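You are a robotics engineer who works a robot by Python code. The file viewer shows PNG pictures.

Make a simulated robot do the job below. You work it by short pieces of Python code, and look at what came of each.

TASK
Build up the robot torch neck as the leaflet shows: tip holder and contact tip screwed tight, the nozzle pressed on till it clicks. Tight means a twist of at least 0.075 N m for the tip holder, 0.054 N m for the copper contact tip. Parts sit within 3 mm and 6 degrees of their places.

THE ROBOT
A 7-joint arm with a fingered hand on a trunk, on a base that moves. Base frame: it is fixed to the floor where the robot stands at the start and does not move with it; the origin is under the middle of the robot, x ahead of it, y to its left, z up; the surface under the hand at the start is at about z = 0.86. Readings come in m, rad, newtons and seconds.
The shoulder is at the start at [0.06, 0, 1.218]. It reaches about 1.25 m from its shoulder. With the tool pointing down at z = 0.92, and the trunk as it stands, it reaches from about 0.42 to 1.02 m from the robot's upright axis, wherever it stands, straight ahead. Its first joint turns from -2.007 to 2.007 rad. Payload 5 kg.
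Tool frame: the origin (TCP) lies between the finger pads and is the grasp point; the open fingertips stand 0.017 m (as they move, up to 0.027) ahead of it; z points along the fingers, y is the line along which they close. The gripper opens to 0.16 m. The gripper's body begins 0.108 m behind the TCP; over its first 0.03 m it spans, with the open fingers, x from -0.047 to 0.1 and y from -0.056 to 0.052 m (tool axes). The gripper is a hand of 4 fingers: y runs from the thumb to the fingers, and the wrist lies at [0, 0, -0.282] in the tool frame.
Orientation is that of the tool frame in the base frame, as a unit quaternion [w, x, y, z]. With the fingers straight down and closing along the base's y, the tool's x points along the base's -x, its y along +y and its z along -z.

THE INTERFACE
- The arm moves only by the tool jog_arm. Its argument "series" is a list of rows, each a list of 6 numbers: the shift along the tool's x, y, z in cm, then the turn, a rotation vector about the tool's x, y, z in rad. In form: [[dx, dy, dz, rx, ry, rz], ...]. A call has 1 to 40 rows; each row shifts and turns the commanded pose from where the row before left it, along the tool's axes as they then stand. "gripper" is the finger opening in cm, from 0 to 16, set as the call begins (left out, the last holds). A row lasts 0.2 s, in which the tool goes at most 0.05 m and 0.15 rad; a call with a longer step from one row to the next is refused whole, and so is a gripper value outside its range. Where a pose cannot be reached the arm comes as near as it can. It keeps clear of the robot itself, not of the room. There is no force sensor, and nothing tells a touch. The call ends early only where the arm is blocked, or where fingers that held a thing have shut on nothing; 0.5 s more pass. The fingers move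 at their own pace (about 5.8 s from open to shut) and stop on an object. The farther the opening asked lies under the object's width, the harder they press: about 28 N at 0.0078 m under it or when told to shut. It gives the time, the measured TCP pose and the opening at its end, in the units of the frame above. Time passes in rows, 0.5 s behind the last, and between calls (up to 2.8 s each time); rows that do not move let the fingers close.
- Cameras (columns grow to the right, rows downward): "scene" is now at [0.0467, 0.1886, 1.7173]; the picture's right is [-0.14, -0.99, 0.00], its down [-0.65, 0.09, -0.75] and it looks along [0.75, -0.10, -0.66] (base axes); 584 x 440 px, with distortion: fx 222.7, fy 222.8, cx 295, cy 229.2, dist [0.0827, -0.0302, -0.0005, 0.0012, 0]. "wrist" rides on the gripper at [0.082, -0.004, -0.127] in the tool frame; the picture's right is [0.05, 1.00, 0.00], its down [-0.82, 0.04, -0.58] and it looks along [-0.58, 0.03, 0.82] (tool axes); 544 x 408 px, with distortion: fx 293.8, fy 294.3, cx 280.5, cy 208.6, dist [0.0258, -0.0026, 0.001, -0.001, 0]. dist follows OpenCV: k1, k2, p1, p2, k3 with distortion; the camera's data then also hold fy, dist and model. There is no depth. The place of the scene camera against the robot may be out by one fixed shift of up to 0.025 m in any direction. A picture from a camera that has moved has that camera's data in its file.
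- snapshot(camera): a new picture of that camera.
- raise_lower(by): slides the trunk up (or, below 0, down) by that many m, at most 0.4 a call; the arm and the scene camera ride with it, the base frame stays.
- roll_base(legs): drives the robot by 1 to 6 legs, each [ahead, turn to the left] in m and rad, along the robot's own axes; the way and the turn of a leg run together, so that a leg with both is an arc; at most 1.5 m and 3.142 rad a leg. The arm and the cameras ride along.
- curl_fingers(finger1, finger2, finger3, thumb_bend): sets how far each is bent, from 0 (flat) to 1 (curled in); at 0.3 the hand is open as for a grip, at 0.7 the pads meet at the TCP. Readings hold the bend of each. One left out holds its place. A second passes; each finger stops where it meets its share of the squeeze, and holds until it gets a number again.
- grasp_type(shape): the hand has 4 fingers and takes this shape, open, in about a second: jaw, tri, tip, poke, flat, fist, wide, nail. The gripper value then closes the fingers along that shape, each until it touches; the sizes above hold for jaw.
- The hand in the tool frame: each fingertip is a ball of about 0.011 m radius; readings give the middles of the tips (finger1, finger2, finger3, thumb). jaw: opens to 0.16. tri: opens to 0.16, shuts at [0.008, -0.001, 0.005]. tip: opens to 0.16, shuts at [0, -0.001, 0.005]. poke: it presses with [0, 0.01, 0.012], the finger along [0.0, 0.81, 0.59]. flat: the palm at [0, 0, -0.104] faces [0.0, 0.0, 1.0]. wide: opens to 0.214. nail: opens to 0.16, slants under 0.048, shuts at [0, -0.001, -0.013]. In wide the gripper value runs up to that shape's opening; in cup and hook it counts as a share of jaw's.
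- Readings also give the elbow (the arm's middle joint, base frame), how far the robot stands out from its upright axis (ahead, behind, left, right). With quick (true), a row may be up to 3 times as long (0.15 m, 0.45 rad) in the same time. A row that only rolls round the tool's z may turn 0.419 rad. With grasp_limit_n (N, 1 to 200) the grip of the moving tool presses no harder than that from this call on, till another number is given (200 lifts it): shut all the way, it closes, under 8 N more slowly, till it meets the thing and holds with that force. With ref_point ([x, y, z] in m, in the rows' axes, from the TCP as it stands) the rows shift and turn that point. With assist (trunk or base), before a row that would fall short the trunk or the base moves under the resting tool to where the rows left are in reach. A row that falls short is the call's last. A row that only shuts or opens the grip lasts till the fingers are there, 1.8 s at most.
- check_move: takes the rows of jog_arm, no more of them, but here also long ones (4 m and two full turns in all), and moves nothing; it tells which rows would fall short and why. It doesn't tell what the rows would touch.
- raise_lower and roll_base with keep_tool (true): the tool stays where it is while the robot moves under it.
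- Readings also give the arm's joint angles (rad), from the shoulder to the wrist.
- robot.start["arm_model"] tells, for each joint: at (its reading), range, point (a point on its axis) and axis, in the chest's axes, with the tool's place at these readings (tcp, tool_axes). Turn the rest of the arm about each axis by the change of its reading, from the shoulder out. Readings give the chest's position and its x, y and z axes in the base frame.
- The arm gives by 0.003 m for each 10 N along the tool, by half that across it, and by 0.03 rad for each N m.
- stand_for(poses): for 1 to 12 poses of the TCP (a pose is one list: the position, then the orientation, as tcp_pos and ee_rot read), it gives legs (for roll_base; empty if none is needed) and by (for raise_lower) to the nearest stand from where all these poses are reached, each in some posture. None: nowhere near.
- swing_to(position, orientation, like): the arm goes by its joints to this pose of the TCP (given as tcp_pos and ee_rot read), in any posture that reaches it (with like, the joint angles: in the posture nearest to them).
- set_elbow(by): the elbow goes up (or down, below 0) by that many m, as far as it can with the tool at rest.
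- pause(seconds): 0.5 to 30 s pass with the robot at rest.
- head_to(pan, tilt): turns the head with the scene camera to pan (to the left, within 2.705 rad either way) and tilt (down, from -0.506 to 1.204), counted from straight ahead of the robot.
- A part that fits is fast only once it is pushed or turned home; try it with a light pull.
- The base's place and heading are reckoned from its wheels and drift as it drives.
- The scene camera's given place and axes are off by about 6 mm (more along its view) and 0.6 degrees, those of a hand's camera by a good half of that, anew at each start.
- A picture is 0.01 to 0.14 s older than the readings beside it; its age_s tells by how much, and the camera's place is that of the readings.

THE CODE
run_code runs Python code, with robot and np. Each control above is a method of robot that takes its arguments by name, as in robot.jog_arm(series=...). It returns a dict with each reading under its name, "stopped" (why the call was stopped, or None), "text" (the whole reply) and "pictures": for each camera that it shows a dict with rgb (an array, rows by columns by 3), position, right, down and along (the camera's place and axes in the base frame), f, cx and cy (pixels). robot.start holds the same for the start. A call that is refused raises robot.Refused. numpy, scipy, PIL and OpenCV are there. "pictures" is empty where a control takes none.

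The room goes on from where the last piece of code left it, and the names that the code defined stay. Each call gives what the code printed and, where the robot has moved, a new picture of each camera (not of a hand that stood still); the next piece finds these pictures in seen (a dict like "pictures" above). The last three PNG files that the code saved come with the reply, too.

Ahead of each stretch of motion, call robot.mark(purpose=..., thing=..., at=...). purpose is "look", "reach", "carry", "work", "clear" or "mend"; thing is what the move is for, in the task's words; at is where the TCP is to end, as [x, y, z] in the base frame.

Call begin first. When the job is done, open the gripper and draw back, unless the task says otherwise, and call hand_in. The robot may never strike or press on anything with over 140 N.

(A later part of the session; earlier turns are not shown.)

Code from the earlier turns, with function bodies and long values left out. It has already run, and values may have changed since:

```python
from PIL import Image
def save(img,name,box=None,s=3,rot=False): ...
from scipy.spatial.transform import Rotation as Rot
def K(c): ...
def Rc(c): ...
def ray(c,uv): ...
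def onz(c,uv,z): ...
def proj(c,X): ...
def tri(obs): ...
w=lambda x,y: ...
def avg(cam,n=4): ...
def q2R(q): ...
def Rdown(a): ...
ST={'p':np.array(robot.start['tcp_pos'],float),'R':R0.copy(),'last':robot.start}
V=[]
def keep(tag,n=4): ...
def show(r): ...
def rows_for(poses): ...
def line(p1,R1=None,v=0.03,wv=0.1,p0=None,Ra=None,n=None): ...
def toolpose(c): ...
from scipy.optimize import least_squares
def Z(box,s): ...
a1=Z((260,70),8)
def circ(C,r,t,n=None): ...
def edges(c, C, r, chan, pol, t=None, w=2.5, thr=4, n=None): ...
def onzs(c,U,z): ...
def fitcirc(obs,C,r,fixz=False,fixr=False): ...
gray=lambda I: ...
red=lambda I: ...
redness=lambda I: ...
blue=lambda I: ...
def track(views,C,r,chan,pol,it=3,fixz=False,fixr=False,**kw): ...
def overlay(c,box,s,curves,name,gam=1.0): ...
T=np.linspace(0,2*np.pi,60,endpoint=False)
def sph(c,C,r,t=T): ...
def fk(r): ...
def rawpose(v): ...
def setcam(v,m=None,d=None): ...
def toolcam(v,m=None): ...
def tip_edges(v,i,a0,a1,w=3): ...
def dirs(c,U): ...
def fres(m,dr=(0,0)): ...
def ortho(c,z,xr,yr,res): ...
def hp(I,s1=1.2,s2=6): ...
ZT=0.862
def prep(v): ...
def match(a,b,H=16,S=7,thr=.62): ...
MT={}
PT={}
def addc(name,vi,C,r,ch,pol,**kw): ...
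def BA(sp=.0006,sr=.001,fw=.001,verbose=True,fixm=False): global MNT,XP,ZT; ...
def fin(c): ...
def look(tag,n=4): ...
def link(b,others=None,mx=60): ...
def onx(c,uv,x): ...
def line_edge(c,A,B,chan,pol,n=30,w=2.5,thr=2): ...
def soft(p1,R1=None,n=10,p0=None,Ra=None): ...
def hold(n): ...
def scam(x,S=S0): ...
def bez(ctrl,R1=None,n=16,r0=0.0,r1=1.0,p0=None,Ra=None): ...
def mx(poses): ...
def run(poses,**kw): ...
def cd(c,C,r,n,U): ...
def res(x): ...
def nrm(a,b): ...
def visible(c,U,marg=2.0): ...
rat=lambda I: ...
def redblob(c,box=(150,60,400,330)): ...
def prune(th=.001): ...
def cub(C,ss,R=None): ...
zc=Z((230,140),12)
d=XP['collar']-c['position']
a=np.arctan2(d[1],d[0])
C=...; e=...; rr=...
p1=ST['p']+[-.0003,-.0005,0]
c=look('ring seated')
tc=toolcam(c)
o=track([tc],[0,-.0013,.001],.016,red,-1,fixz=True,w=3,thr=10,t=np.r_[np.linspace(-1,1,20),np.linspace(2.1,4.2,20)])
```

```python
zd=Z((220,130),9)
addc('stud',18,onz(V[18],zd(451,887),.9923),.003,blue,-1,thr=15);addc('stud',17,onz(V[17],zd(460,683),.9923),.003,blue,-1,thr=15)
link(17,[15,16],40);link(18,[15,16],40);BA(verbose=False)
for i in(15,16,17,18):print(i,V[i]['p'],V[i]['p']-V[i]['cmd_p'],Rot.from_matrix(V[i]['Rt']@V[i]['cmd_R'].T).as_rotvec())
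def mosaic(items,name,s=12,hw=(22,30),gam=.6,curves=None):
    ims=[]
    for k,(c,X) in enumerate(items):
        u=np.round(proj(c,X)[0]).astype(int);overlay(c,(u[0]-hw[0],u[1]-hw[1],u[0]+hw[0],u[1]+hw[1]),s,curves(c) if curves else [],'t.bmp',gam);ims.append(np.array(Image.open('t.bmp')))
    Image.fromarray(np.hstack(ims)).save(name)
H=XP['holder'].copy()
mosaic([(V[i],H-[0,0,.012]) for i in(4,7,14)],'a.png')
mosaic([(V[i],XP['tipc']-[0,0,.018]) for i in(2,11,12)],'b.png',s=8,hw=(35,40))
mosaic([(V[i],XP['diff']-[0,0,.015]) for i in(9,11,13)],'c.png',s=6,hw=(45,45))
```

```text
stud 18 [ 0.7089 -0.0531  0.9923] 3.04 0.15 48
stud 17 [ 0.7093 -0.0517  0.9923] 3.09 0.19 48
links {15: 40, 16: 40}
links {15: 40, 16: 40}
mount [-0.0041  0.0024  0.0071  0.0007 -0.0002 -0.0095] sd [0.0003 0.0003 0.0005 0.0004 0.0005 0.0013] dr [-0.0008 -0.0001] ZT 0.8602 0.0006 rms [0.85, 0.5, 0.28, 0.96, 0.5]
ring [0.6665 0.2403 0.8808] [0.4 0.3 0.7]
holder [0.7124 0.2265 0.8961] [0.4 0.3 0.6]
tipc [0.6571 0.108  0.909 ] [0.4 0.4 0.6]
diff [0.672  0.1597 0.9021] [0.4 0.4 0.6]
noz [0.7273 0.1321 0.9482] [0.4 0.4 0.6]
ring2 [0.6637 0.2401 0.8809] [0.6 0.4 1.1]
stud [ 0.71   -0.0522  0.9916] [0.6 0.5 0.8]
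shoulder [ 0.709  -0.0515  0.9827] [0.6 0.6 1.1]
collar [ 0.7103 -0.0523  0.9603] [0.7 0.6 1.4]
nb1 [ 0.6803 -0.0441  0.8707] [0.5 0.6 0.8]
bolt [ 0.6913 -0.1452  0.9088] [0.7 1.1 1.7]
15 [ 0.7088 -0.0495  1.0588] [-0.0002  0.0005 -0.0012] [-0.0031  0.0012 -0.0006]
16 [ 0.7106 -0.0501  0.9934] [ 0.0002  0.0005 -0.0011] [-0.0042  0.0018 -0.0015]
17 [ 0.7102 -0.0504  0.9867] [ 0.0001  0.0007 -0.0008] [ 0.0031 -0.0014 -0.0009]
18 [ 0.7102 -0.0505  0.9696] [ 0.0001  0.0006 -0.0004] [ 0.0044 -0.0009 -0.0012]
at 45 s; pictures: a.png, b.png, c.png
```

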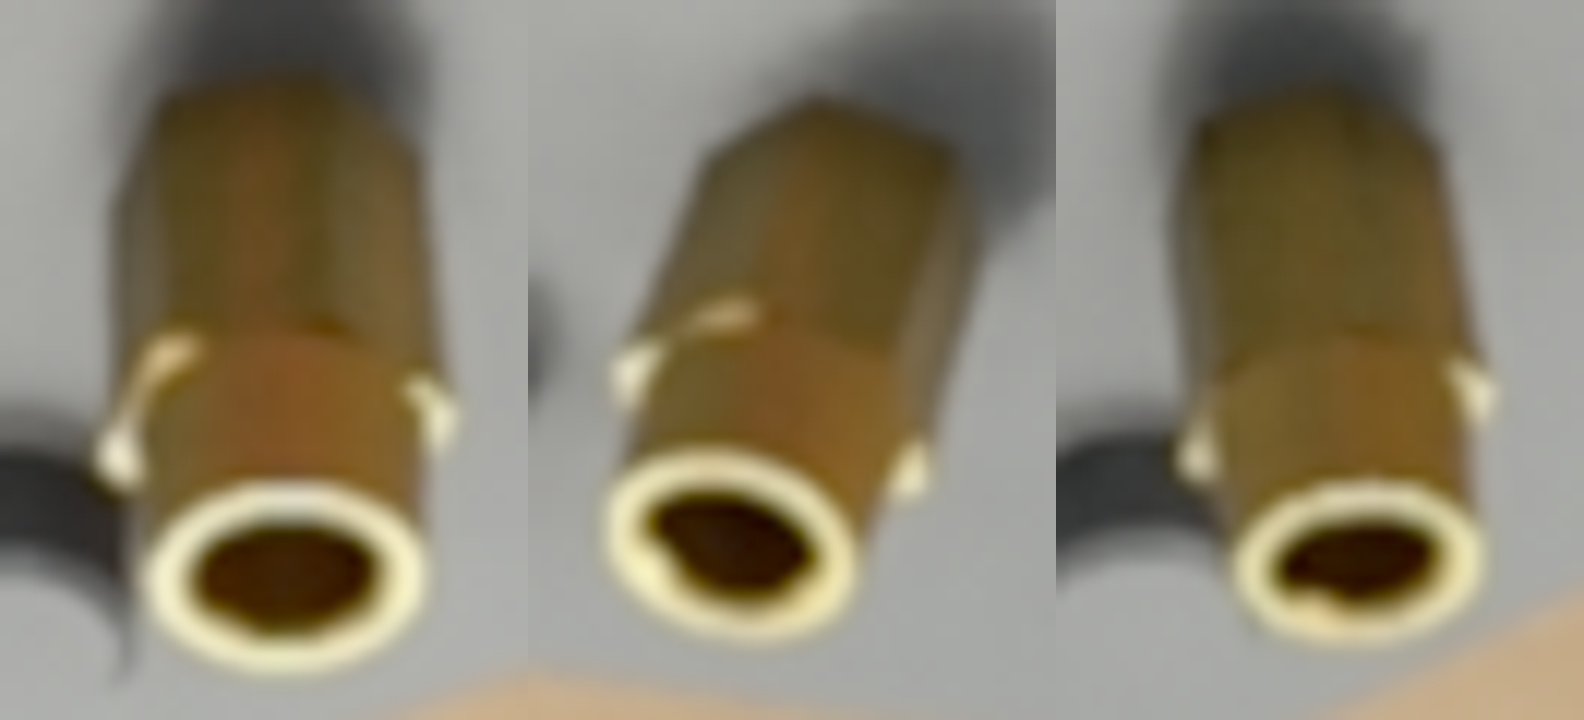

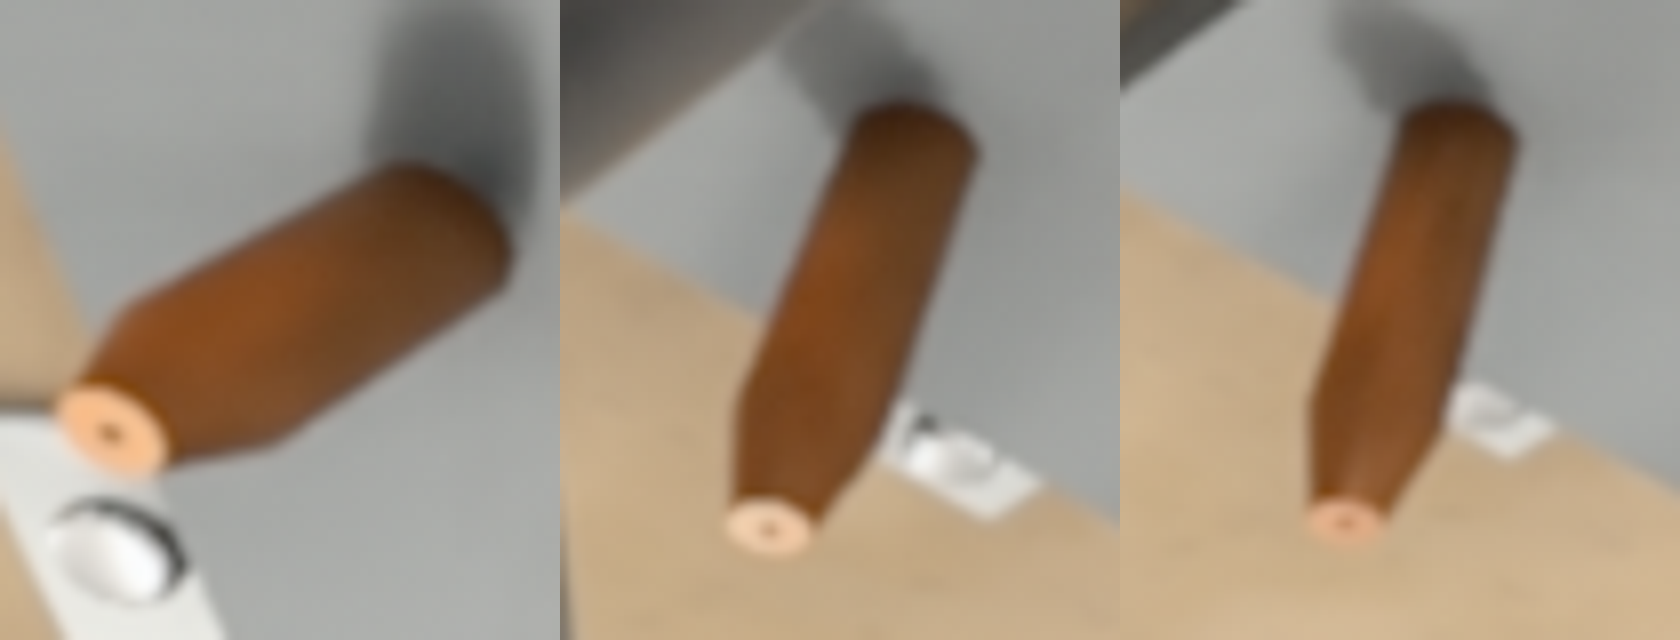

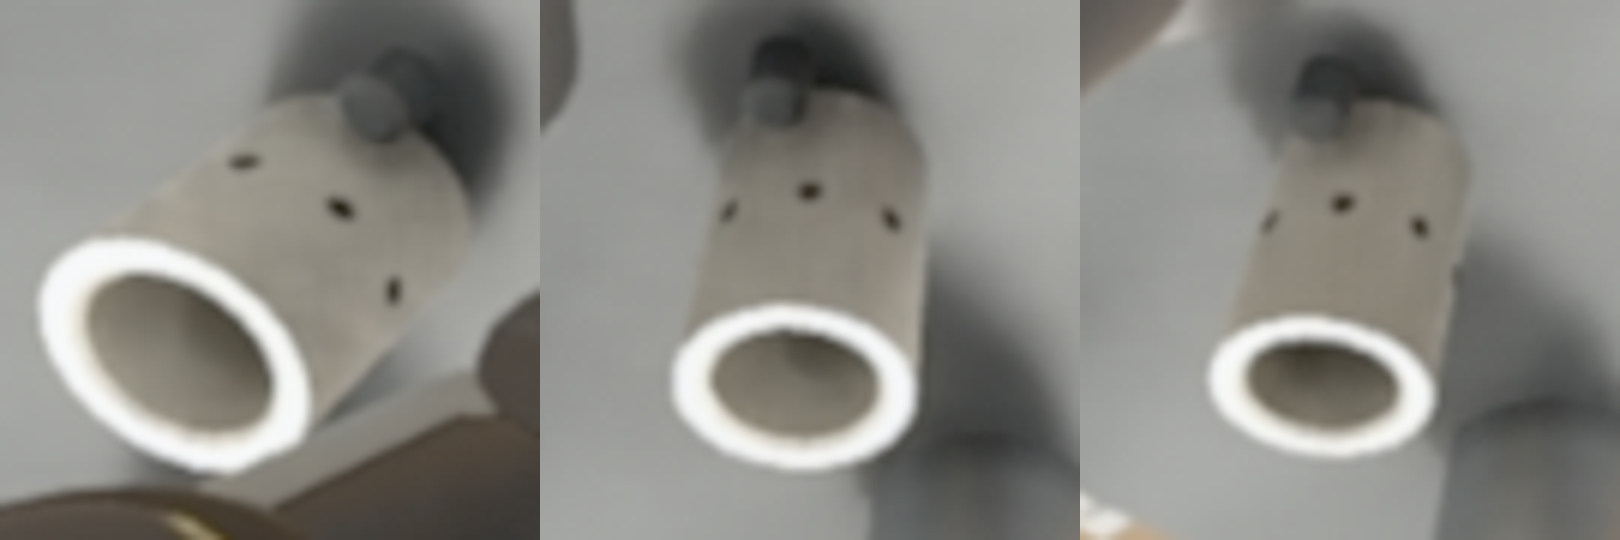

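```python
def mz(c,X,k,s=12,hw=(22,30)):
    u=np.round(proj(c,X)[0]).astype(int);return lambda x,y:(u[0]-hw[0]+(x-k*2*hw[0]*s)/s-.5,u[1]-hw[1]+y/s-.5)
for k,vi,L,Tp in[(0,4,[(110,205),(162,95),(325,70),(420,155)],[(105,455),(165,345),(452,410)]),(1,7,[(705,160),(820,92),(953,148)],[(620,375),(745,308),(920,480)]),(2,14,[(1200,118),(1340,80),(1440,150)],[(1182,455),(1492,390)])]:
    g=mz(V[vi],H-[0,0,.012],k)
    for u in L:
        d=onz(V[vi],g(*u),.8724)-H;print(vi,'bot',round(np.hypot(*d[:2])*1e3,1),round(np.degrees(np.arctan2(d[1],d[0]))%60,1))
    for u in Tp:
        print(vi,'top',[(round(np.hypot(*d[:2])*1e3,1).item(),round(np.degrees(np.arctan2(d[1],d[0]))%60,1).item()) for d in[onz(V[vi],g(*u),z)-H for z in(.887,.888,.889)]])
print('peg',tri([(V[1],a1(128,870)),(V[2],(160+421/6-.5,115+686/6-.5)),(V[4],(130+720/5-.5,130+838/5-.5)),(V[7],(130+391/5-.5,110+770/5-.5))]))
```

```text
4 bot 7.7 10.5
4 bot 7.8 10.0
4 bot 8.0 9.6
4 bot 7.8 13.5
4 top [(8.3, 18.1), (8.0, 10.1), (7.9, 1.7)]
4 top [(6.9, 17.4), (7.7, 11.4), (8.6, 6.7)]
4 top [(7.9, 1.9), (7.9, 10.2), (8.1, 18.4)]
7 bot 7.7 15.2
7 bot 7.7 9.5
7 bot 7.6 11.7
7 top [(7.9, 25.1), (7.7, 17.2), (7.7, 9.1)]
7 top [(6.5, 13.3), (7.4, 9.5), (8.3, 6.4)]
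7 top [(8.0, 2.0), (7.7, 9.8), (7.6, 18.0)]
14 bot 7.7 7.2
14 bot 8.1 8.1
14 bot 7.7 7.5
14 top [(8.5, 14.8), (8.1, 5.8), (8.0, 56.3)]
14 top [(7.9, 58.1), (7.9, 7.7), (8.2, 16.9)]
peg (array([0.7277, 0.2021, 0.8789]), [array([0.19, 0.12]), array([-0.28, -0.13]), array([0.08, 0.06]), array([-0.02, -0.12])])
at 45 s; pictures: none, as the robot has not moved
```

```python
robot.mark(purpose='work',thing='red insulating ring',at=[.7101,-.0511,.969])
r=run(line(ST['p']+[0,0,-.001],n=1))
robot.mark(purpose='clear',thing='red insulating ring',at=[.7101,-.0511,1.02])
r=run(hold(3)+line(ST['p']+[0,0,.051],n=5),gripper=4.0)
AH=np.radians(50);RH=Rdown(AH)
pH=np.array([H[0],H[1],.8907])+RH@[0,.0005,0]
robot.mark(purpose='reach',thing='tip holder',at=[float(x) for x in pH])
path=bez([[.70,.08,1.03],pH+[0,0,.14],pH+[0,0,.022]],RH,n=15)
print(mx(path),[(round(float(p[1]),3),round(float(p[2]),3)) for p,R in path])
r=run(path,gripper=2.1)
c=look('above holder');vi=len(V)-1
addc('holder',vi,XP['holder'],.0039,red,1,w=3.5);link(vi,[1,2,3,6,13]);prune();BA(verbose=False);print(c['p'],c['p']-ST['p'],'holder in tool',c['Rt'].T@(XP['holder']-c['p']))
save(c['rgb'],'a.png',(170,100,390,260),6)
```

```text
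t 45.7 tcp [ 0.7103 -0.0506  0.9678] cmd [ 0.7101 -0.0511  0.969 ] err mm [ 0.2  0.5 -1.2] rot err [ 0.0025  0.0013 -0.0011] w 0.0282 stop None
  tips [-0.0005, 0.0224, 0.006] [0.0002, -0.0273, 0.004] q [0.14, 0.651, 0.08, 1.836, -0.075, 0.656, -0.988]
t 48.5 tcp [ 0.7101 -0.0486  1.0195] cmd [ 0.7101 -0.0511  1.02  ] err mm [-0.   2.5 -0.5] rot err [ 0.0025  0.0013 -0.0011] w 0.0392 stop None
  tips [-0.0009, 0.0309, 0.0069] [-0.0002, -0.0321, 0.0037] q [0.147, 0.579, 0.091, 1.824, -0.068, 0.74, -0.991]
(15, np.float64(3.492847314153437), np.float64(0.02270185478672703)) [(-0.046, 1.02), (-0.032, 1.021), (-0.01, 1.023), (0.018, 1.024), (0.051, 1.024), (0.086, 1.022), (0.121, 1.018), (0.152, 1.01), (0.179, 0.998), (0.2, 0.982), (0.214, 0.964), (0.222, 0.946), (0.226, 0.929), (0.227, 0.917), (0.227, 0.913)]
t 51.8 tcp [0.7129 0.2265 0.9105] cmd [0.7128 0.2268 0.9127] err mm [ 0.1 -0.3 -2.2] rot err [ 0.0018 -0.0008  0.0035] w 0.0225 stop None
  tips [-0.0007, 0.0208, 0.0062] [0.0, -0.0227, 0.0039] q [-0.318, 0.789, 0.021, 1.723, -0.021, 0.628, -0.354]
view 19 above holder
 cam-derived tcp [0.7133 0.2264 0.912 ] minus cmd mm [ 0.6 -0.4 -0.7] rot [ 0.003  -0.0033  0.0051]
holder 19 [0.7131 0.2258 0.8961] 4.24 0.22 48
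links {1: 23, 2: 18, 3: 20, 6: 18, 13: 9}
mount [-0.0041  0.0023  0.007   0.0007 -0.0002 -0.0095] sd [0.0003 0.0003 0.0005 0.0004 0.0005 0.0013] dr [-0.0008 -0.0001] ZT 0.8602 0.0006 rms [0.46, 0.49, 0.28, 0.93, 0.49]
ring [0.6665 0.2402 0.8808] [0.4 0.3 0.7]
holder [0.7125 0.2264 0.8961] [0.4 0.3 0.6]
tipc [0.6571 0.1079 0.9091] [0.4 0.4 0.6]
diff [0.672  0.1596 0.9021] [0.4 0.4 0.6]
noz [0.7274 0.132  0.9482] [0.4 0.4 0.6]
ring2 [0.6636 0.24   0.881 ] [0.6 0.4 1.1]
stud [ 0.7099 -0.0523  0.9916] [0.6 0.5 0.8]
shoulder [ 0.709  -0.0517  0.9827] [0.6 0.6 1.1]
collar [ 0.7103 -0.0525  0.9604] [0.7 0.6 1.4]
nb1 [ 0.6803 -0.0443  0.8706] [0.5 0.6 0.8]
bolt [ 0.6913 -0.1454  0.9088] [0.7 1.1 1.7]
[0.7129 0.2268 0.9117] [ 0.0002  0.     -0.001 ] holder in tool [-0.0001 -0.0007  0.0156]
at 52 s; pictures: scene, wrist, a.png
```

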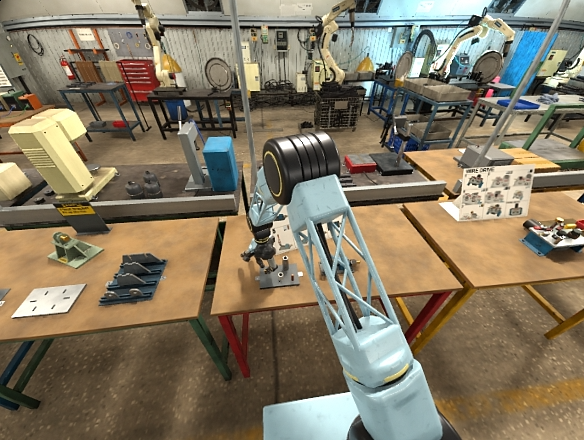

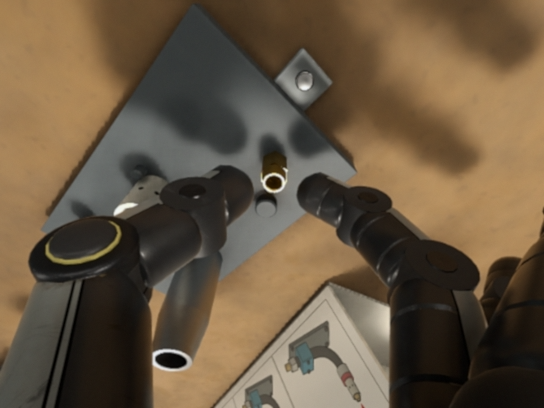

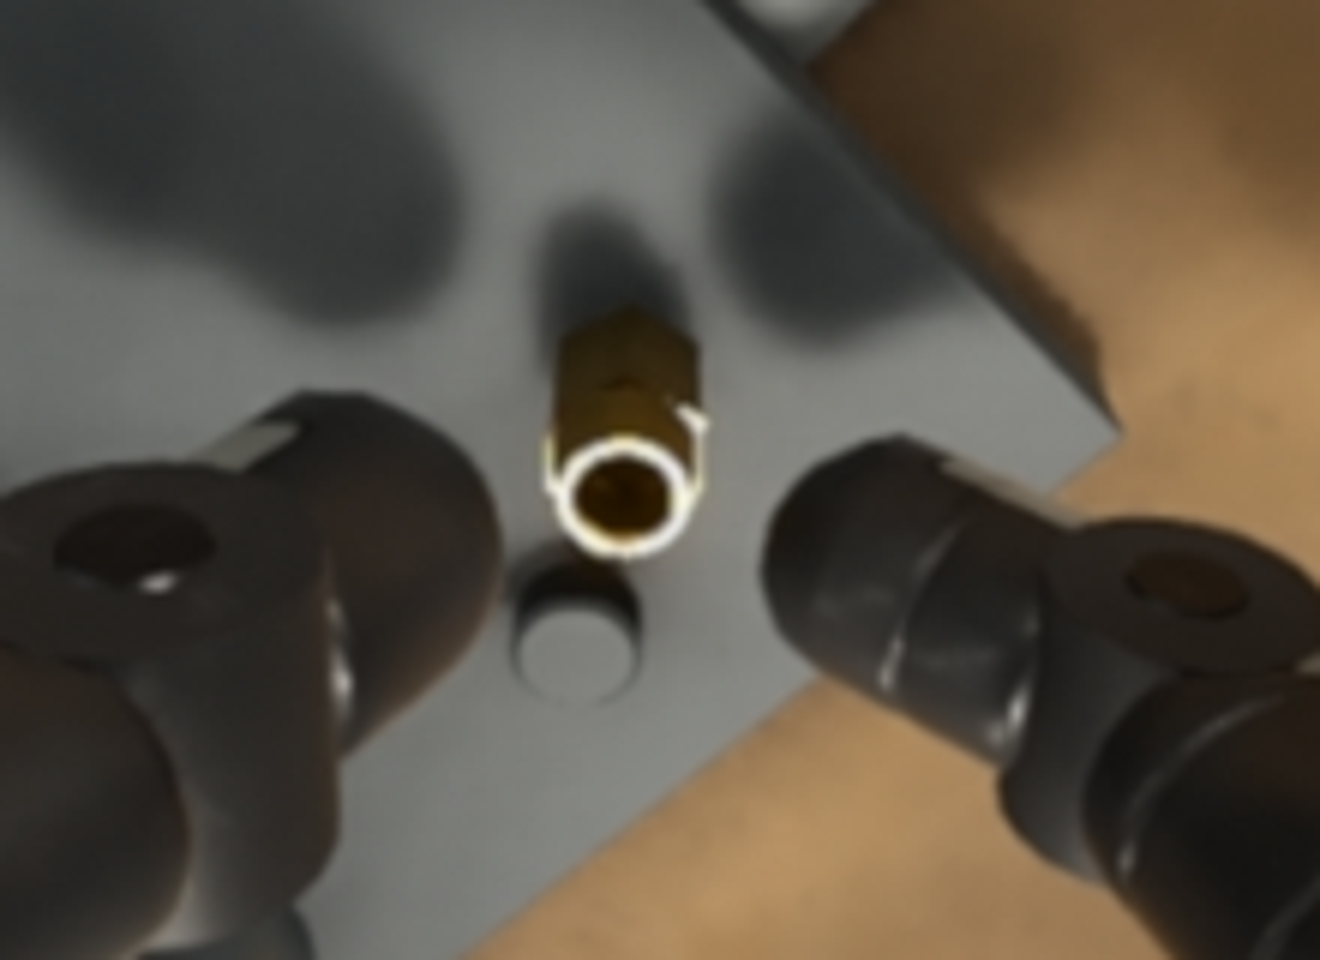

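```python
p1=ST['p']+RH@[0,-.0005,0];p1[2]=.8907
r=run(soft(p1,n=6))
r=run(hold(1),gripper=0,grasp_limit_n=7.5)
c=look('holder gripped');vi=len(V)-1;tc=toolcam(c)
link(vi,[2,3,4,6,13,14,19]);addc('noz',vi,XP['noz'],.0112,blue,-1,w=3);addc('noz',19,XP['noz'],.0112,blue,-1,w=3);BA(verbose=False);print(c['p'],c['p']-ST['p'],'holder in tool',c['Rt'].T@(XP['holder']-c['p']))
def hexpts(C,ang,z,r=.0078,R=np.eye(3)):
    P_=[np.array([np.cos(ang+k*np.pi/3),np.sin(ang+k*np.pi/3),0])*r for k in range(7)]
    return np.array([np.array([C[0],C[1],z])+P_[k]*(1-t)+P_[k+1]*t for k in range(6) for t in np.linspace(0,1,8)])
H=XP['holder']
overlay(c,(225,150,325,240),12,[(proj(c,circ(H,.0065,T)),'cyan')]+[(proj(c,hexpts(H,np.radians(10),z)),'cyan') for z in(.8724,.888)],'a.png',.6)
```

```text
t 53.2 tcp [0.7117 0.2264 0.89  ] cmd [0.7124 0.2265 0.8907] err mm [-0.7 -0.1 -0.7] rot err [0.0008 0.0018 0.008 ] w 0.0225 stop None
  tips [-0.0007, 0.0208, 0.0062] [0.0, -0.0227, 0.0039] q [-0.319, 0.819, 0.021, 1.723, -0.023, 0.602, -0.353]
t 54.7 tcp [0.7112 0.2261 0.89  ] cmd [0.7124 0.2265 0.8907] err mm [-1.2 -0.4 -0.7] rot err [0.0008 0.0018 0.008 ] w 0.0112 stop None
  tips [0.0, 0.0136, 0.006] [0.0001, -0.0183, 0.0039] q [-0.319, 0.819, 0.021, 1.723, -0.023, 0.602, -0.353]
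view 20 holder gripped
 cam-derived tcp [0.7114 0.2263 0.891 ] minus cmd mm [-1.  -0.2  0.3] rot [0.0027 0.     0.0046]
links {2: 5, 3: 12, 4: 10, 6: 12, 13: 9, 14: 8, 19: 29}
noz 20 [0.7262 0.1333 0.9482] 10.55 1.21 22
noz 19 [0.7274 0.1316 0.9482] 11.11 0.76 48
mount [-0.004   0.0023  0.007   0.0008 -0.0003 -0.0094] sd [0.0003 0.0003 0.0005 0.0004 0.0004 0.0013] dr [-0.0008 -0.0002] ZT 0.8603 0.0006 rms [0.49, 0.53, 0.28, 0.93, 0.48]
ring [0.6665 0.2402 0.8808] [0.4 0.3 0.6]
holder [0.7124 0.2264 0.8961] [0.4 0.3 0.6]
tipc [0.6571 0.1079 0.9091] [0.4 0.4 0.6]
diff [0.6719 0.1596 0.9021] [0.4 0.4 0.6]
noz [0.7272 0.132  0.9481] [0.4 0.4 0.6]
ring2 [0.6636 0.24   0.8811] [0.6 0.4 1.1]
stud [ 0.7099 -0.0523  0.9916] [0.6 0.5 0.8]
shoulder [ 0.709  -0.0517  0.9828] [0.6 0.6 1.1]
collar [ 0.7103 -0.0525  0.9604] [0.7 0.6 1.4]
nb1 [ 0.6803 -0.0443  0.8707] [0.5 0.6 0.8]
bolt [ 0.6912 -0.1454  0.9088] [0.7 1.1 1.7]
[0.7114 0.2267 0.8915] [-0.001   0.0003  0.0008] holder in tool [-0.0009  0.0005 -0.0047]
at 55 s; pictures: scene, wrist, a.png
```

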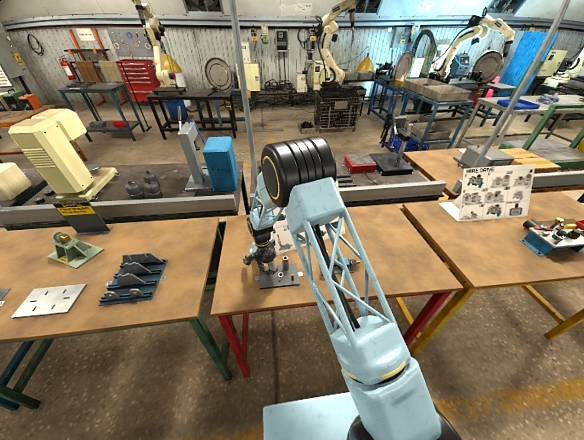

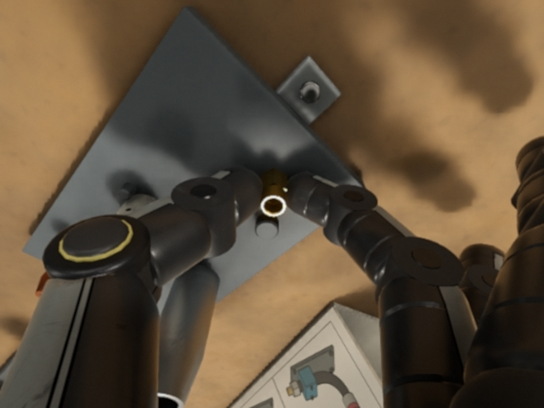

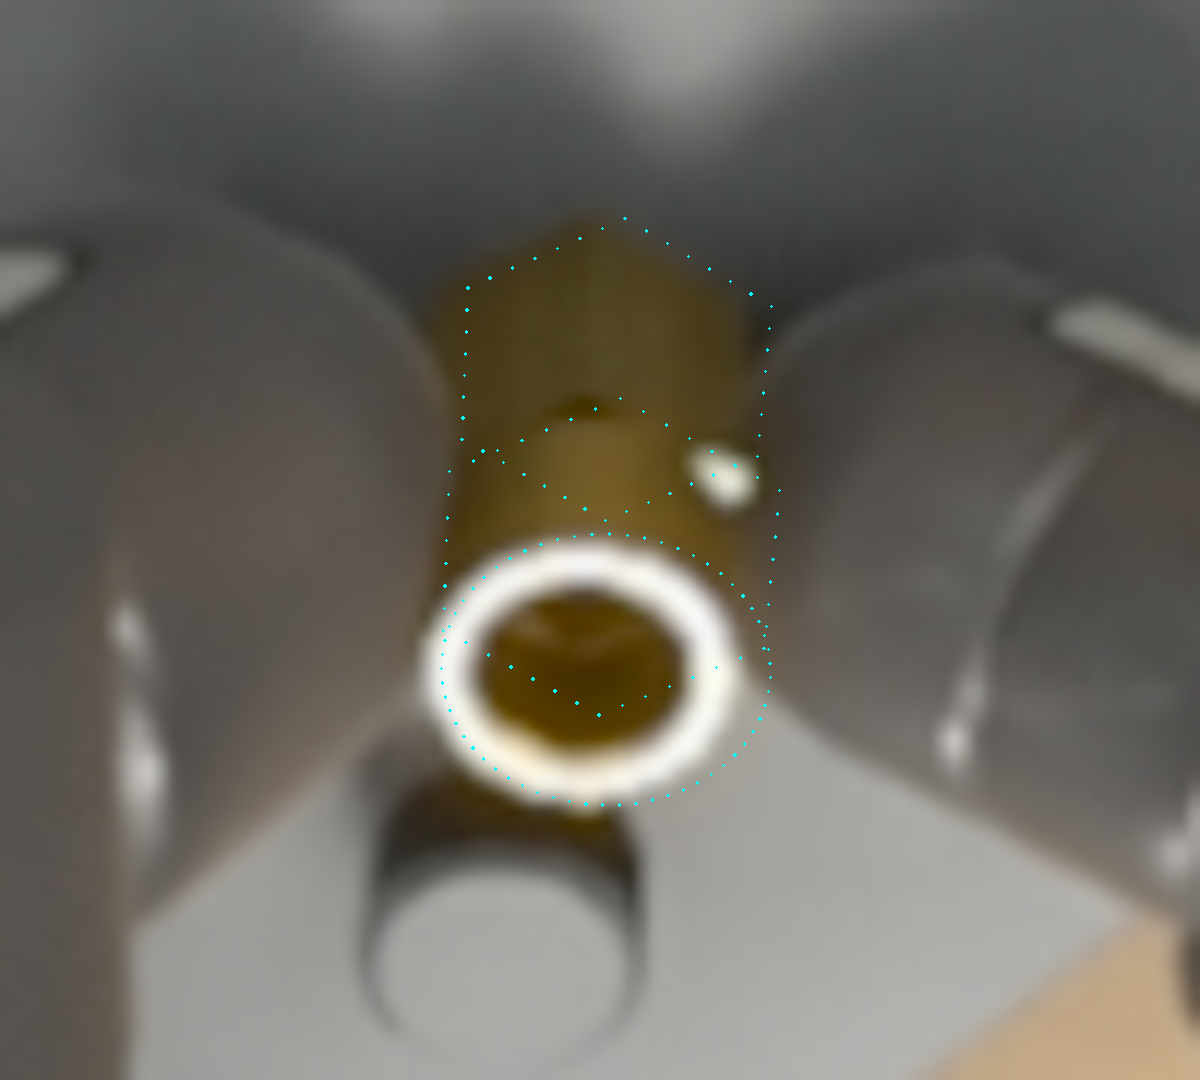

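```python
del PT['noz'][20];del PT['noz'][19]
NK=np.array([.7099,-.0523,0.])
robot.mark(purpose='carry',thing='tip holder',at=[.7099,-.0523,1.004])
p0=ST['p'].copy()
r=run([(p0+[0,0,z],ST['R']) for z in(.003,.009,.017)])
c=look('holder lifted');tc=toolcam(c)
o=track([tc],[-.0009,-.0005,-.005],.0041,red,1,fixz=True,w=3);o0=track([toolcam(V[20])],[-.0009,-.0005,-.005],.0041,red,1,fixz=True,w=3);print(o[:3],o0[:3])
if r['width']>.0095 and not r['stopped'] and np.linalg.norm(o[0]-o0[0])<.001:
    path=bez([p0+[0,0,.15],[.70,.08,1.085],[.7099,-.0523,1.055]],Rdown(-1.3),n=21,r0=.1);print(mx(path))
    r=run(path)
    c=look('holder above neck')
save(c['rgb'],'a.png',(215,100,335,230),9)
```

```text
t 55.8 tcp [0.712  0.2277 0.905 ] cmd [0.7124 0.2265 0.9077] err mm [-0.4  1.2 -2.7] rot err [ 0.0036 -0.0017  0.008 ] w 0.0107 stop None
  tips [0.0, 0.0136, 0.006] [0.0001, -0.0183, 0.0039] q [-0.318, 0.794, 0.023, 1.726, -0.023, 0.62, -0.353]
view 21 holder lifted
 cam-derived tcp [0.7125 0.228  0.9066] minus cmd mm [ 0.1  1.6 -1.1] rot [ 0.0034 -0.0028  0.0069]
(array([-0.0007, -0.0005, -0.005 ]), np.float64(0.004306220224330129), np.float64(0.21823383058069198)) (array([-0.0007, -0.0005, -0.005 ]), np.float64(0.004298661669724853), np.float64(0.2663954764360605))
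(21, np.float64(2.5647405556446925), np.float64(0.14361188284370946))
t 60.5 tcp [ 0.7099 -0.0515  1.0539] cmd [ 0.7099 -0.0523  1.055 ] err mm [ 0.   0.8 -1.1] rot err [-0.0004 -0.0028  0.0026] w 0.0107 stop None
  tips [0.0, 0.0153, 0.0056] [-0.0005, -0.0168, 0.0036] q [0.494, 0.597, 0.552, 1.812, -0.403, 0.843, -2.623]
view 22 holder above neck
 cam-derived tcp [ 0.7099 -0.051   1.0537] minus cmd mm [ 0.   1.3 -1.3] rot [ 0.0004 -0.0049  0.0037]
at 60 s; pictures: scene, wrist, a.png
```

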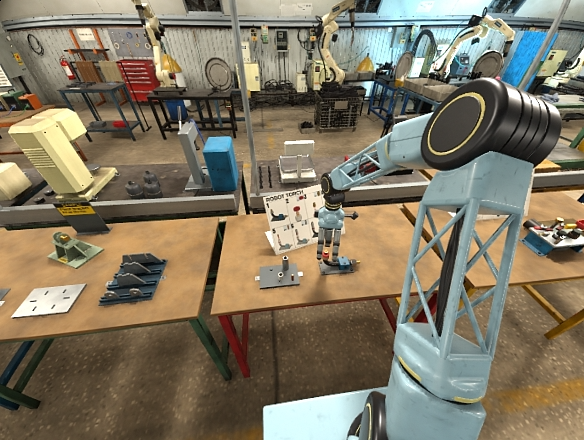

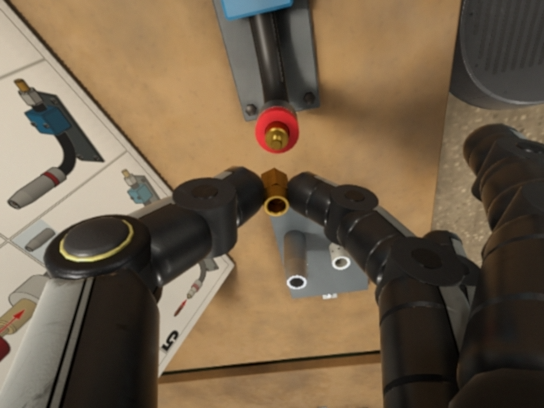

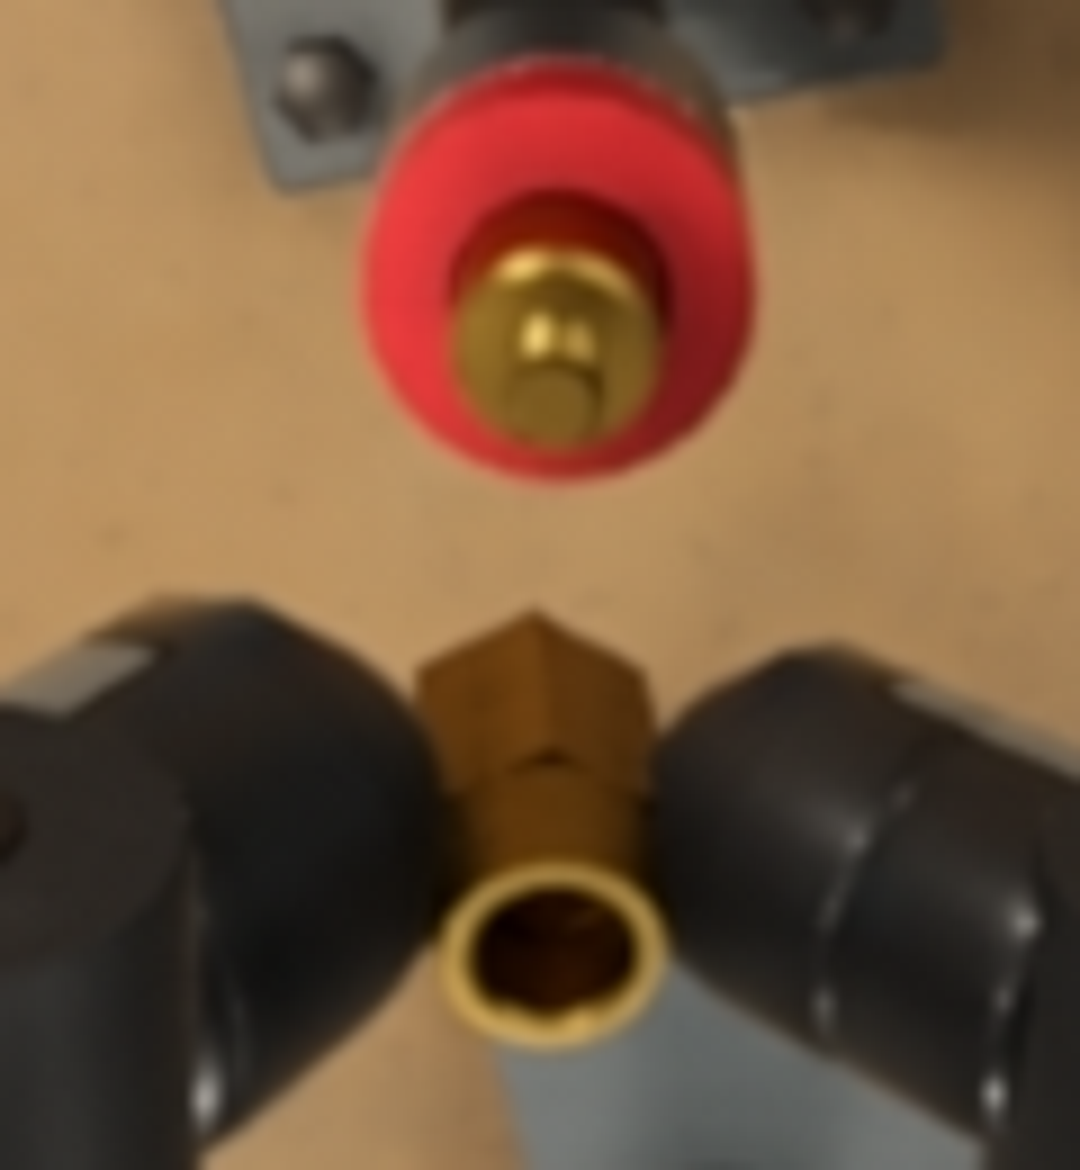

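```python
c2,_=avg('wrist',8);print(np.abs(c2['rgb']-V[22]['rgb'])[160:220,250:300].mean());V[22]['rgb']=c2['rgb'];c=V[22];vi=22
ze=Z((215,100),9)
link(22,[0,1,15,16,18],80)
PT['stud'][22]=np.array(ze(556,400))
green=lambda I:I[...,1]
addc('shoulder',22,onz(c,ze(557,348),.9822),.0076,green,-1,thr=8)
addc('noz',22,XP['noz'],.0113,blue,-1,w=2);addc('diff',22,XP['diff'],.0117,blue,-1,w=2)
prune(.0025);BA(verbose=False);prune();print(c['p'],c['p']-ST['p'],c['d'])
tc=toolcam(c);HL=.0238
def hold_fit(tc,corners,x0,zfix=None,rimchan=red):
    # x: top centre(3), tilt(2), hex angle ; corners: (uv, k, depth below top)
    x=np.array(x0,float)
    def frame(x):
        n=nrm(x[3],x[4]);e1=np.cross([0,1.,0],n);e1/=np.linalg.norm(e1);return n,e1,np.cross(n,e1)
    def cp(x,k,h):
        n,e1,e2=frame(x);a=x[5]+k*np.pi/3;return x[:3]+n*h+.0078*(np.cos(a)*e1+np.sin(a)*e2)
    for it in range(4):
        n=frame(x)[0];U=edges(tc,x[:3],.0043,rimchan,1,n=n,w=3,t=np.r_[np.linspace(-1.9,1.9,36)])
        U2=edges(tc,x[:3],.0061,rimchan,-1,n=n,w=2,thr=10)
        f=least_squares(lambda y:np.r_[cd(tc,y[:3],y[6],frame(y)[0],U)*1.,cd(tc,y[:3],y[7],frame(y)[0],U2)*1.,np.concatenate([proj(tc,cp(y,k,h))[0]-u for u,k,h in corners])*2,(y[2]-x0[2])*3000],np.r_[x,.0043,.0061],x_scale=[1e-3]*3+[.1]*3+[1e-3]*2);x=f.x[:6]
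    n=frame(x)[0];print('top',x[:3],'axis',n,'hex deg',np.degrees(x[5]).round(1),'bottom',x[:3]+n*HL,'r',f.x[6:],'rms',f.fun.std().round(2));return x
hx=hold_fit(tc,[(ze(418,678),-1,HL),(ze(533,608),0,HL),(ze(641,675),1,HL),(ze(549,750),0,.008)],[-.0008,.001,-.005,0,-.05,0])
zf=Z((225,150),12)
hold_fit(toolcam(V[20]),[(zf(440,280),-1,HL),(zf(595,210),0,HL),(zf(742,295),1,HL),(zf(585,397),0,.008)],[-.0008,-.0005,-.005,0,0,0])
print('stud in tool',c['Rt'].T@(XP['stud']-c['p']))
```

```text
1.150013888888889
links {0: 80, 1: 80, 15: 30, 16: 24, 18: 18}
shoulder 22 [ 0.71   -0.0528  0.9822] 7.99 0.24 48
noz 22 [0.7274 0.1321 0.9481] 11.65 0.22 48
diff 22 [0.6723 0.1595 0.9021] 12.1 0.2 48
mount [-0.0041  0.0022  0.0069  0.0001  0.0003 -0.0094] sd [0.0002 0.0003 0.0005 0.0004 0.0004 0.0012] dr [-0.0008 -0.0002] ZT 0.8604 0.0005 rms [0.49, 0.64, 0.29, 0.93, 0.48]
ring [0.6665 0.2403 0.8809] [0.3 0.3 0.6]
holder [0.7123 0.2264 0.8963] [0.3 0.3 0.5]
tipc [0.657  0.108  0.9092] [0.3 0.3 0.5]
diff [0.6719 0.1596 0.9022] [0.3 0.3 0.5]
noz [0.7273 0.132  0.9483] [0.3 0.3 0.5]
ring2 [0.6636 0.24   0.8811] [0.6 0.4 1. ]
stud [ 0.71   -0.0524  0.991 ] [0.4 0.4 0.6]
shoulder [ 0.7098 -0.0524  0.9806] [0.4 0.4 0.6]
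collar [ 0.7102 -0.0524  0.9602] [0.6 0.5 1.3]
nb1 [ 0.6801 -0.044   0.8708] [0.4 0.5 0.7]
bolt [ 0.6911 -0.1451  0.9087] [0.6 1.1 1.7]
[ 0.7099 -0.0513  1.0535] [ 0.      0.001  -0.0015] [-0.     -0.0002 -0.0003  0.0019  0.0014 -0.0002]
top [-0.0007  0.0009 -0.005 ] axis [-0.0043 -0.0755  0.9971] hex deg -1.5 bottom [-0.0008 -0.0009  0.0187] r [0.0044 0.006 ] rms 0.21
top [-0.0008 -0.0006 -0.005 ] axis [ 0.021  -0.0074  0.9998] hex deg -1.1 bottom [-0.0003 -0.0007  0.0188] r [0.0044 0.0061] rms 0.14
stud in tool [ 0.0013 -0.0002  0.0624]
at 60 s; pictures: none, as the robot has not moved
```

```python
NK=np.array([.7100,-.0524,0.])
def Rpart(a,n):
    n=np.array(n,float)/np.linalg.norm(n);ax=np.cross(n,[0,0,1.]);s=np.linalg.norm(ax)
    return Rdown(a)@(Rot.from_rotvec(ax/s*np.arcsin(s)).as_matrix() if s>1e-9 else np.eye(3))
def place(a,n,b,X):
    R=Rpart(a,n);return np.array(X,float)-R@np.array(b),R
def nring(vi,C=None,add=True,wid=1.75):
    c=V[vi];C=np.array([.71,-.0524,.9682]) if C is None else np.array(C)
    d=C-c['position'];a=np.arctan2(d[1],d[0])
    for it in range(4):
        U=edges(c,C,.016,red,-1,a+np.pi+np.linspace(-1.0,1.0,24),w=2.5,thr=5)
        U2=edges(c,C,.016,redness,-1,np.r_[a+np.linspace(1.2,wid,10),a-np.linspace(1.2,wid,10)],w=2.5,thr=6)
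        UU=np.vstack([u for u in(U,U2) if len(u)]);UU=UU[visible(c,UU)]
        C,rr,e=fitcirc([(c,UU)],C,.016,fixz=True,fixr=True)
    print('nring',vi,C,round(e,2),len(U),len(U2))
    if add:PT.setdefault('nring',{})[vi]=proj(c,C)[0]
    return C
nring(22)
nH=np.array([-.003,-.073,.997]);bH=np.array([-.0008,-.0009,.0187])
p,R=place(-1.3,nH,bH,NK+[0,-.0007,.9965])
r=run(soft(p,R,n=8))
c=look('holder over stud');vi=len(V)-1;tc=toolcam(c)
link(vi,[0,15,22],80);nring(vi);addc('noz',vi,XP['noz'],.0113,blue,-1,w=2.5);prune(.0025);BA(verbose=False);prune();print(c['p'],c['p']-ST['p'])
print('bottom',c['p']+c['Rt']@bH,'axis',c['Rt']@nH)
overlay(c,(225,125,325,230),11,[(proj(c,circ(XP['nring'],.016,T)),'cyan'),(proj(c,circ(XP['stud'],.0035,T)),'cyan'),(proj(tc,circ(bH,.0043,T,nH)),'lime'),(proj(tc,circ(hx[:3],.0043,T,nH)),'lime')],'a.png',.7)
```

```text
nring 22 [ 0.71   -0.0521  0.9682] 0.41 18 20
t 62.3 tcp [ 0.7105 -0.0539  1.0131] cmd [ 0.7103 -0.0539  1.0152] err mm [ 0.2  0.  -2.1] rot err [0.0017 0.0005 0.001 ] w 0.0107 stop None
  tips [0.0, 0.0153, 0.0056] [0.0004, -0.0176, 0.0028] q [0.478, 0.686, 0.534, 1.763, -0.41, 0.885, -2.628]
view 23 holder over stud
 cam-derived tcp [ 0.7105 -0.0538  1.0135] minus cmd mm [ 0.2  0.1 -1.7] rot [0.0008 0.0028 0.001 ]
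links {0: 80, 15: 24, 22: 80}
nring 23 [ 0.7096 -0.0519  0.9682] 0.56 14 20
noz 23 [0.7268 0.1316 0.9483] 11.55 0.24 48
mount [-0.004   0.0021  0.0068  0.      0.0001 -0.0095] sd [0.0002 0.0003 0.0005 0.0003 0.0004 0.0012] dr [-0.0008 -0.0002] ZT 0.8605 0.0005 rms [0.47, 0.63, 0.3, 0.93, 0.48]
ring [0.6664 0.2402 0.881 ] [0.3 0.3 0.6]
holder [0.7122 0.2264 0.8964] [0.3 0.3 0.5]
tipc [0.657  0.1079 0.9092] [0.3 0.3 0.5]
diff [0.6718 0.1596 0.9023] [0.3 0.3 0.5]
noz [0.7272 0.132  0.9484] [0.3 0.3 0.5]
ring2 [0.6635 0.24   0.8812] [0.5 0.3 1. ]
stud [ 0.7099 -0.0525  0.9911] [0.4 0.3 0.6]
shoulder [ 0.7098 -0.0524  0.9807] [0.3 0.3 0.6]
collar [ 0.7101 -0.0524  0.9604] [0.6 0.5 1.3]
nb1 [ 0.6801 -0.044   0.8709] [0.4 0.5 0.7]
bolt [ 0.691  -0.1451  0.9088] [0.6 1.  1.7]
nring [ 0.7099 -0.0526  0.9695] [0.4 0.9 2.1]
[ 0.7108 -0.0539  1.0132] [ 0.0005  0.     -0.002 ]
bottom [ 0.7105 -0.053   0.9945] axis [-0.0029  0.0034 -0.9997]
at 62 s; pictures: scene, wrist, a.png
```

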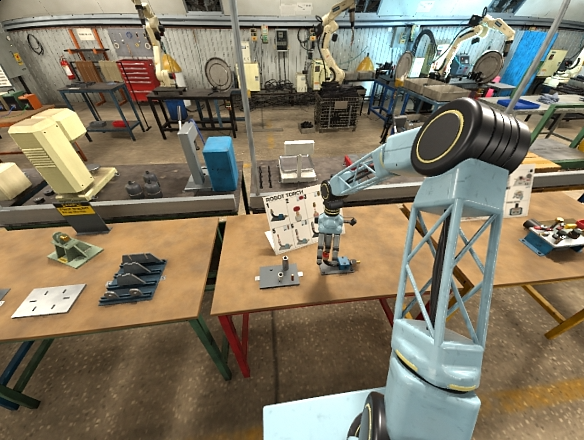

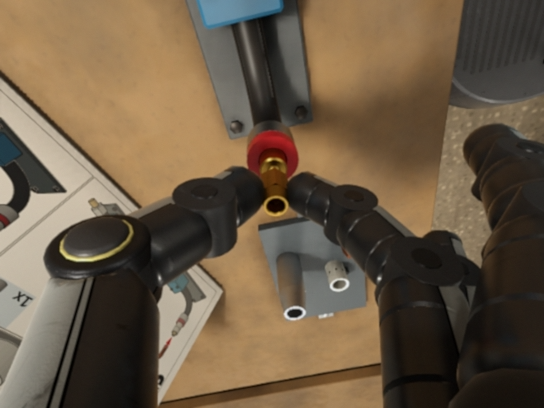

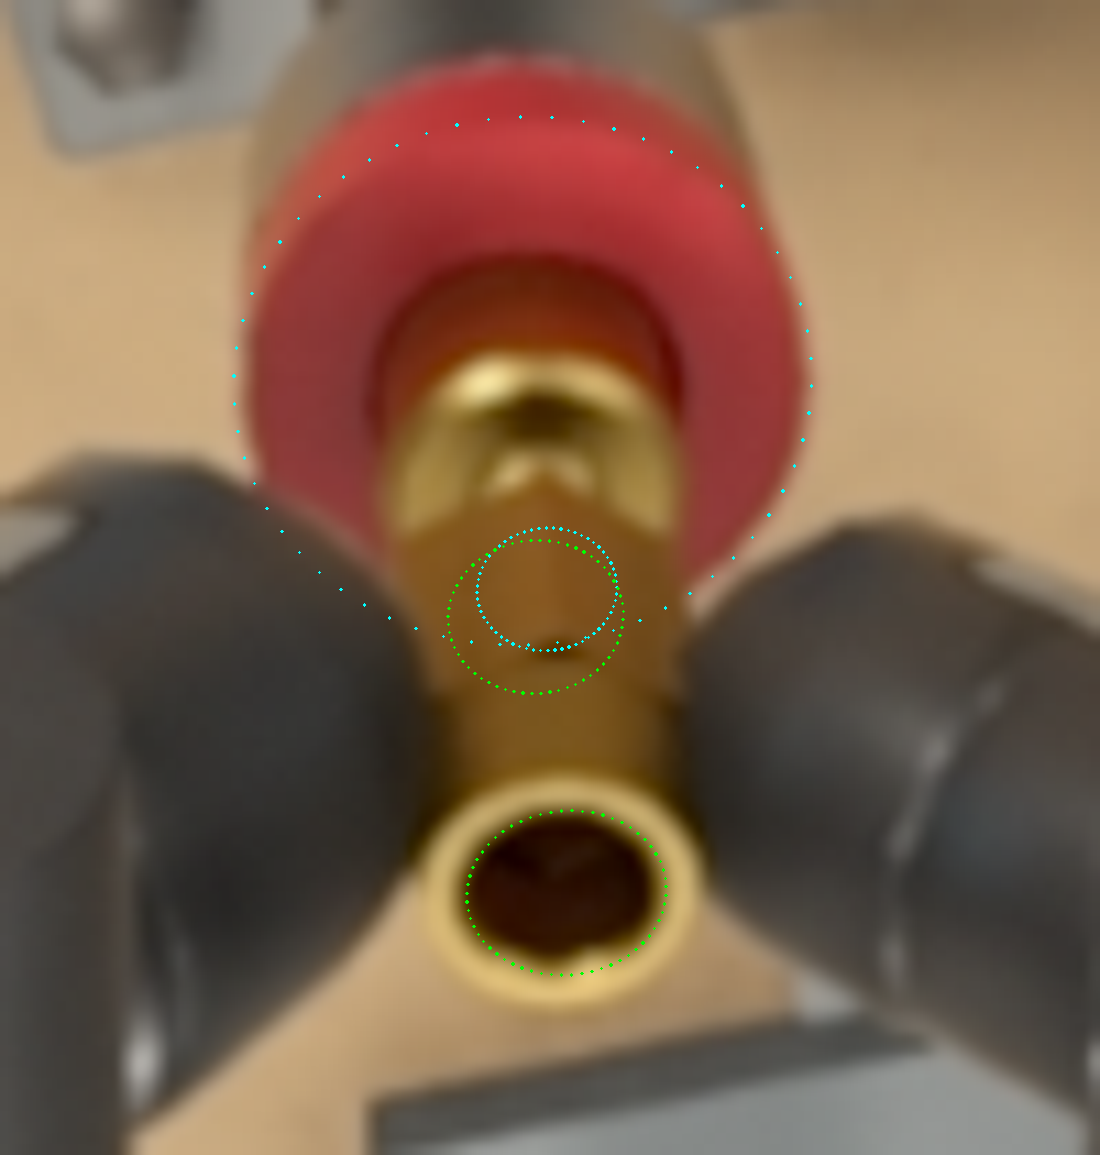

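```python
def LOC(vi,others,pts=()):
    # pose of one view against the fixed map
    v=V[vi];link(vi,others,80)
    def res(d):
        setcam(v,None,d)
        t=[((onzs(V[a],M[:,:2],ZT)-onzs(v,M[:,2:],ZT))[:,:2]/.0004).ravel() for (a,b),M in MT.items() if b==vi]
        p=[(proj(v,XP[k])[0]-PT[k][vi])/.25 for k in XP if vi in PT[k]]
        return np.concatenate(t+p+[d[:3]/.0006,d[3:]/.001])
    f=least_squares(res,np.zeros(6),x_scale=1e-3,loss='cauchy',f_scale=1.5);v['d']=f.x;setcam(v)
    print(' located',v['p'],'minus cmd',np.round((v['p']-v['cmd_p'])*1e3,1),'rot',Rot.from_matrix(v['Rt']@v['cmd_R'].T).as_rotvec(),'rms',np.median(abs(f.fun)).round(2))
def rim(c,z=-.005,C=None):
    o=track([toolcam(c)],[-.0007,.0005,z] if C is None else C,.0043,red,1,fixz=True,w=3.5,t=np.linspace(-1.9,1.9,36));print(' rim in tool',o[0],round(o[1]*1e3,2),round(o[2],2));return o[0]
rim(V[23])
p1=ST['p']+[-.0005,.0005,0]
r=run([(p1,ST['R'])]+soft(p1+[0,0,-.0075],n=5,p0=p1))
c=look('holder on stud');vi=len(V)-1;tc=toolcam(c)
addc('noz',vi,XP['noz'],.0113,blue,-1,w=2.5);LOC(vi,[0,22,23]);rim(c)
print('bottom',c['p']+c['Rt']@bH,'axis',c['Rt']@nH)
overlay(c,(225,125,325,230),11,[(proj(c,circ(XP['nring'],.016,T)),'cyan'),(proj(c,circ(XP['shoulder'],.0078,T)),'cyan'),(proj(tc,circ(bH,.0043,T,nH)),'lime'),(proj(tc,circ(hx[:3],.0043,T,nH)),'lime')],'a.png',.7)
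```

```text
rim in tool [-0.0008  0.0006 -0.005 ] 4.4 0.15
t 63.6 tcp [ 0.7097 -0.0529  1.0059] cmd [ 0.7098 -0.0534  1.0077] err mm [-0.1  0.5 -1.8] rot err [0.0017 0.0005 0.001 ] w 0.0106 stop None
  tips [0.0, 0.0153, 0.0056] [-0.0006, -0.0185, 0.004] q [0.475, 0.693, 0.531, 1.77, -0.415, 0.871, -2.623]
view 24 holder on stud
 cam-derived tcp [ 0.71   -0.052   1.0067] minus cmd mm [ 0.3  1.4 -1.1] rot [0.0026 0.0036 0.0016]
noz 24 [0.7274 0.1336 0.9484] 11.58 0.28 48
links {0: 80, 22: 80, 23: 80}
 located [ 0.7098 -0.0529  1.0061] minus cmd [ 0.   0.5 -1.7] rot [0.0033 0.0016 0.0018] rms 0.27
 rim in tool [-0.0008  0.0005 -0.005 ] 4.37 0.12
bottom [ 0.7095 -0.052   0.9873] axis [-0.0016  0.0033 -0.9997]
at 64 s; pictures: scene, wrist, a.png
```

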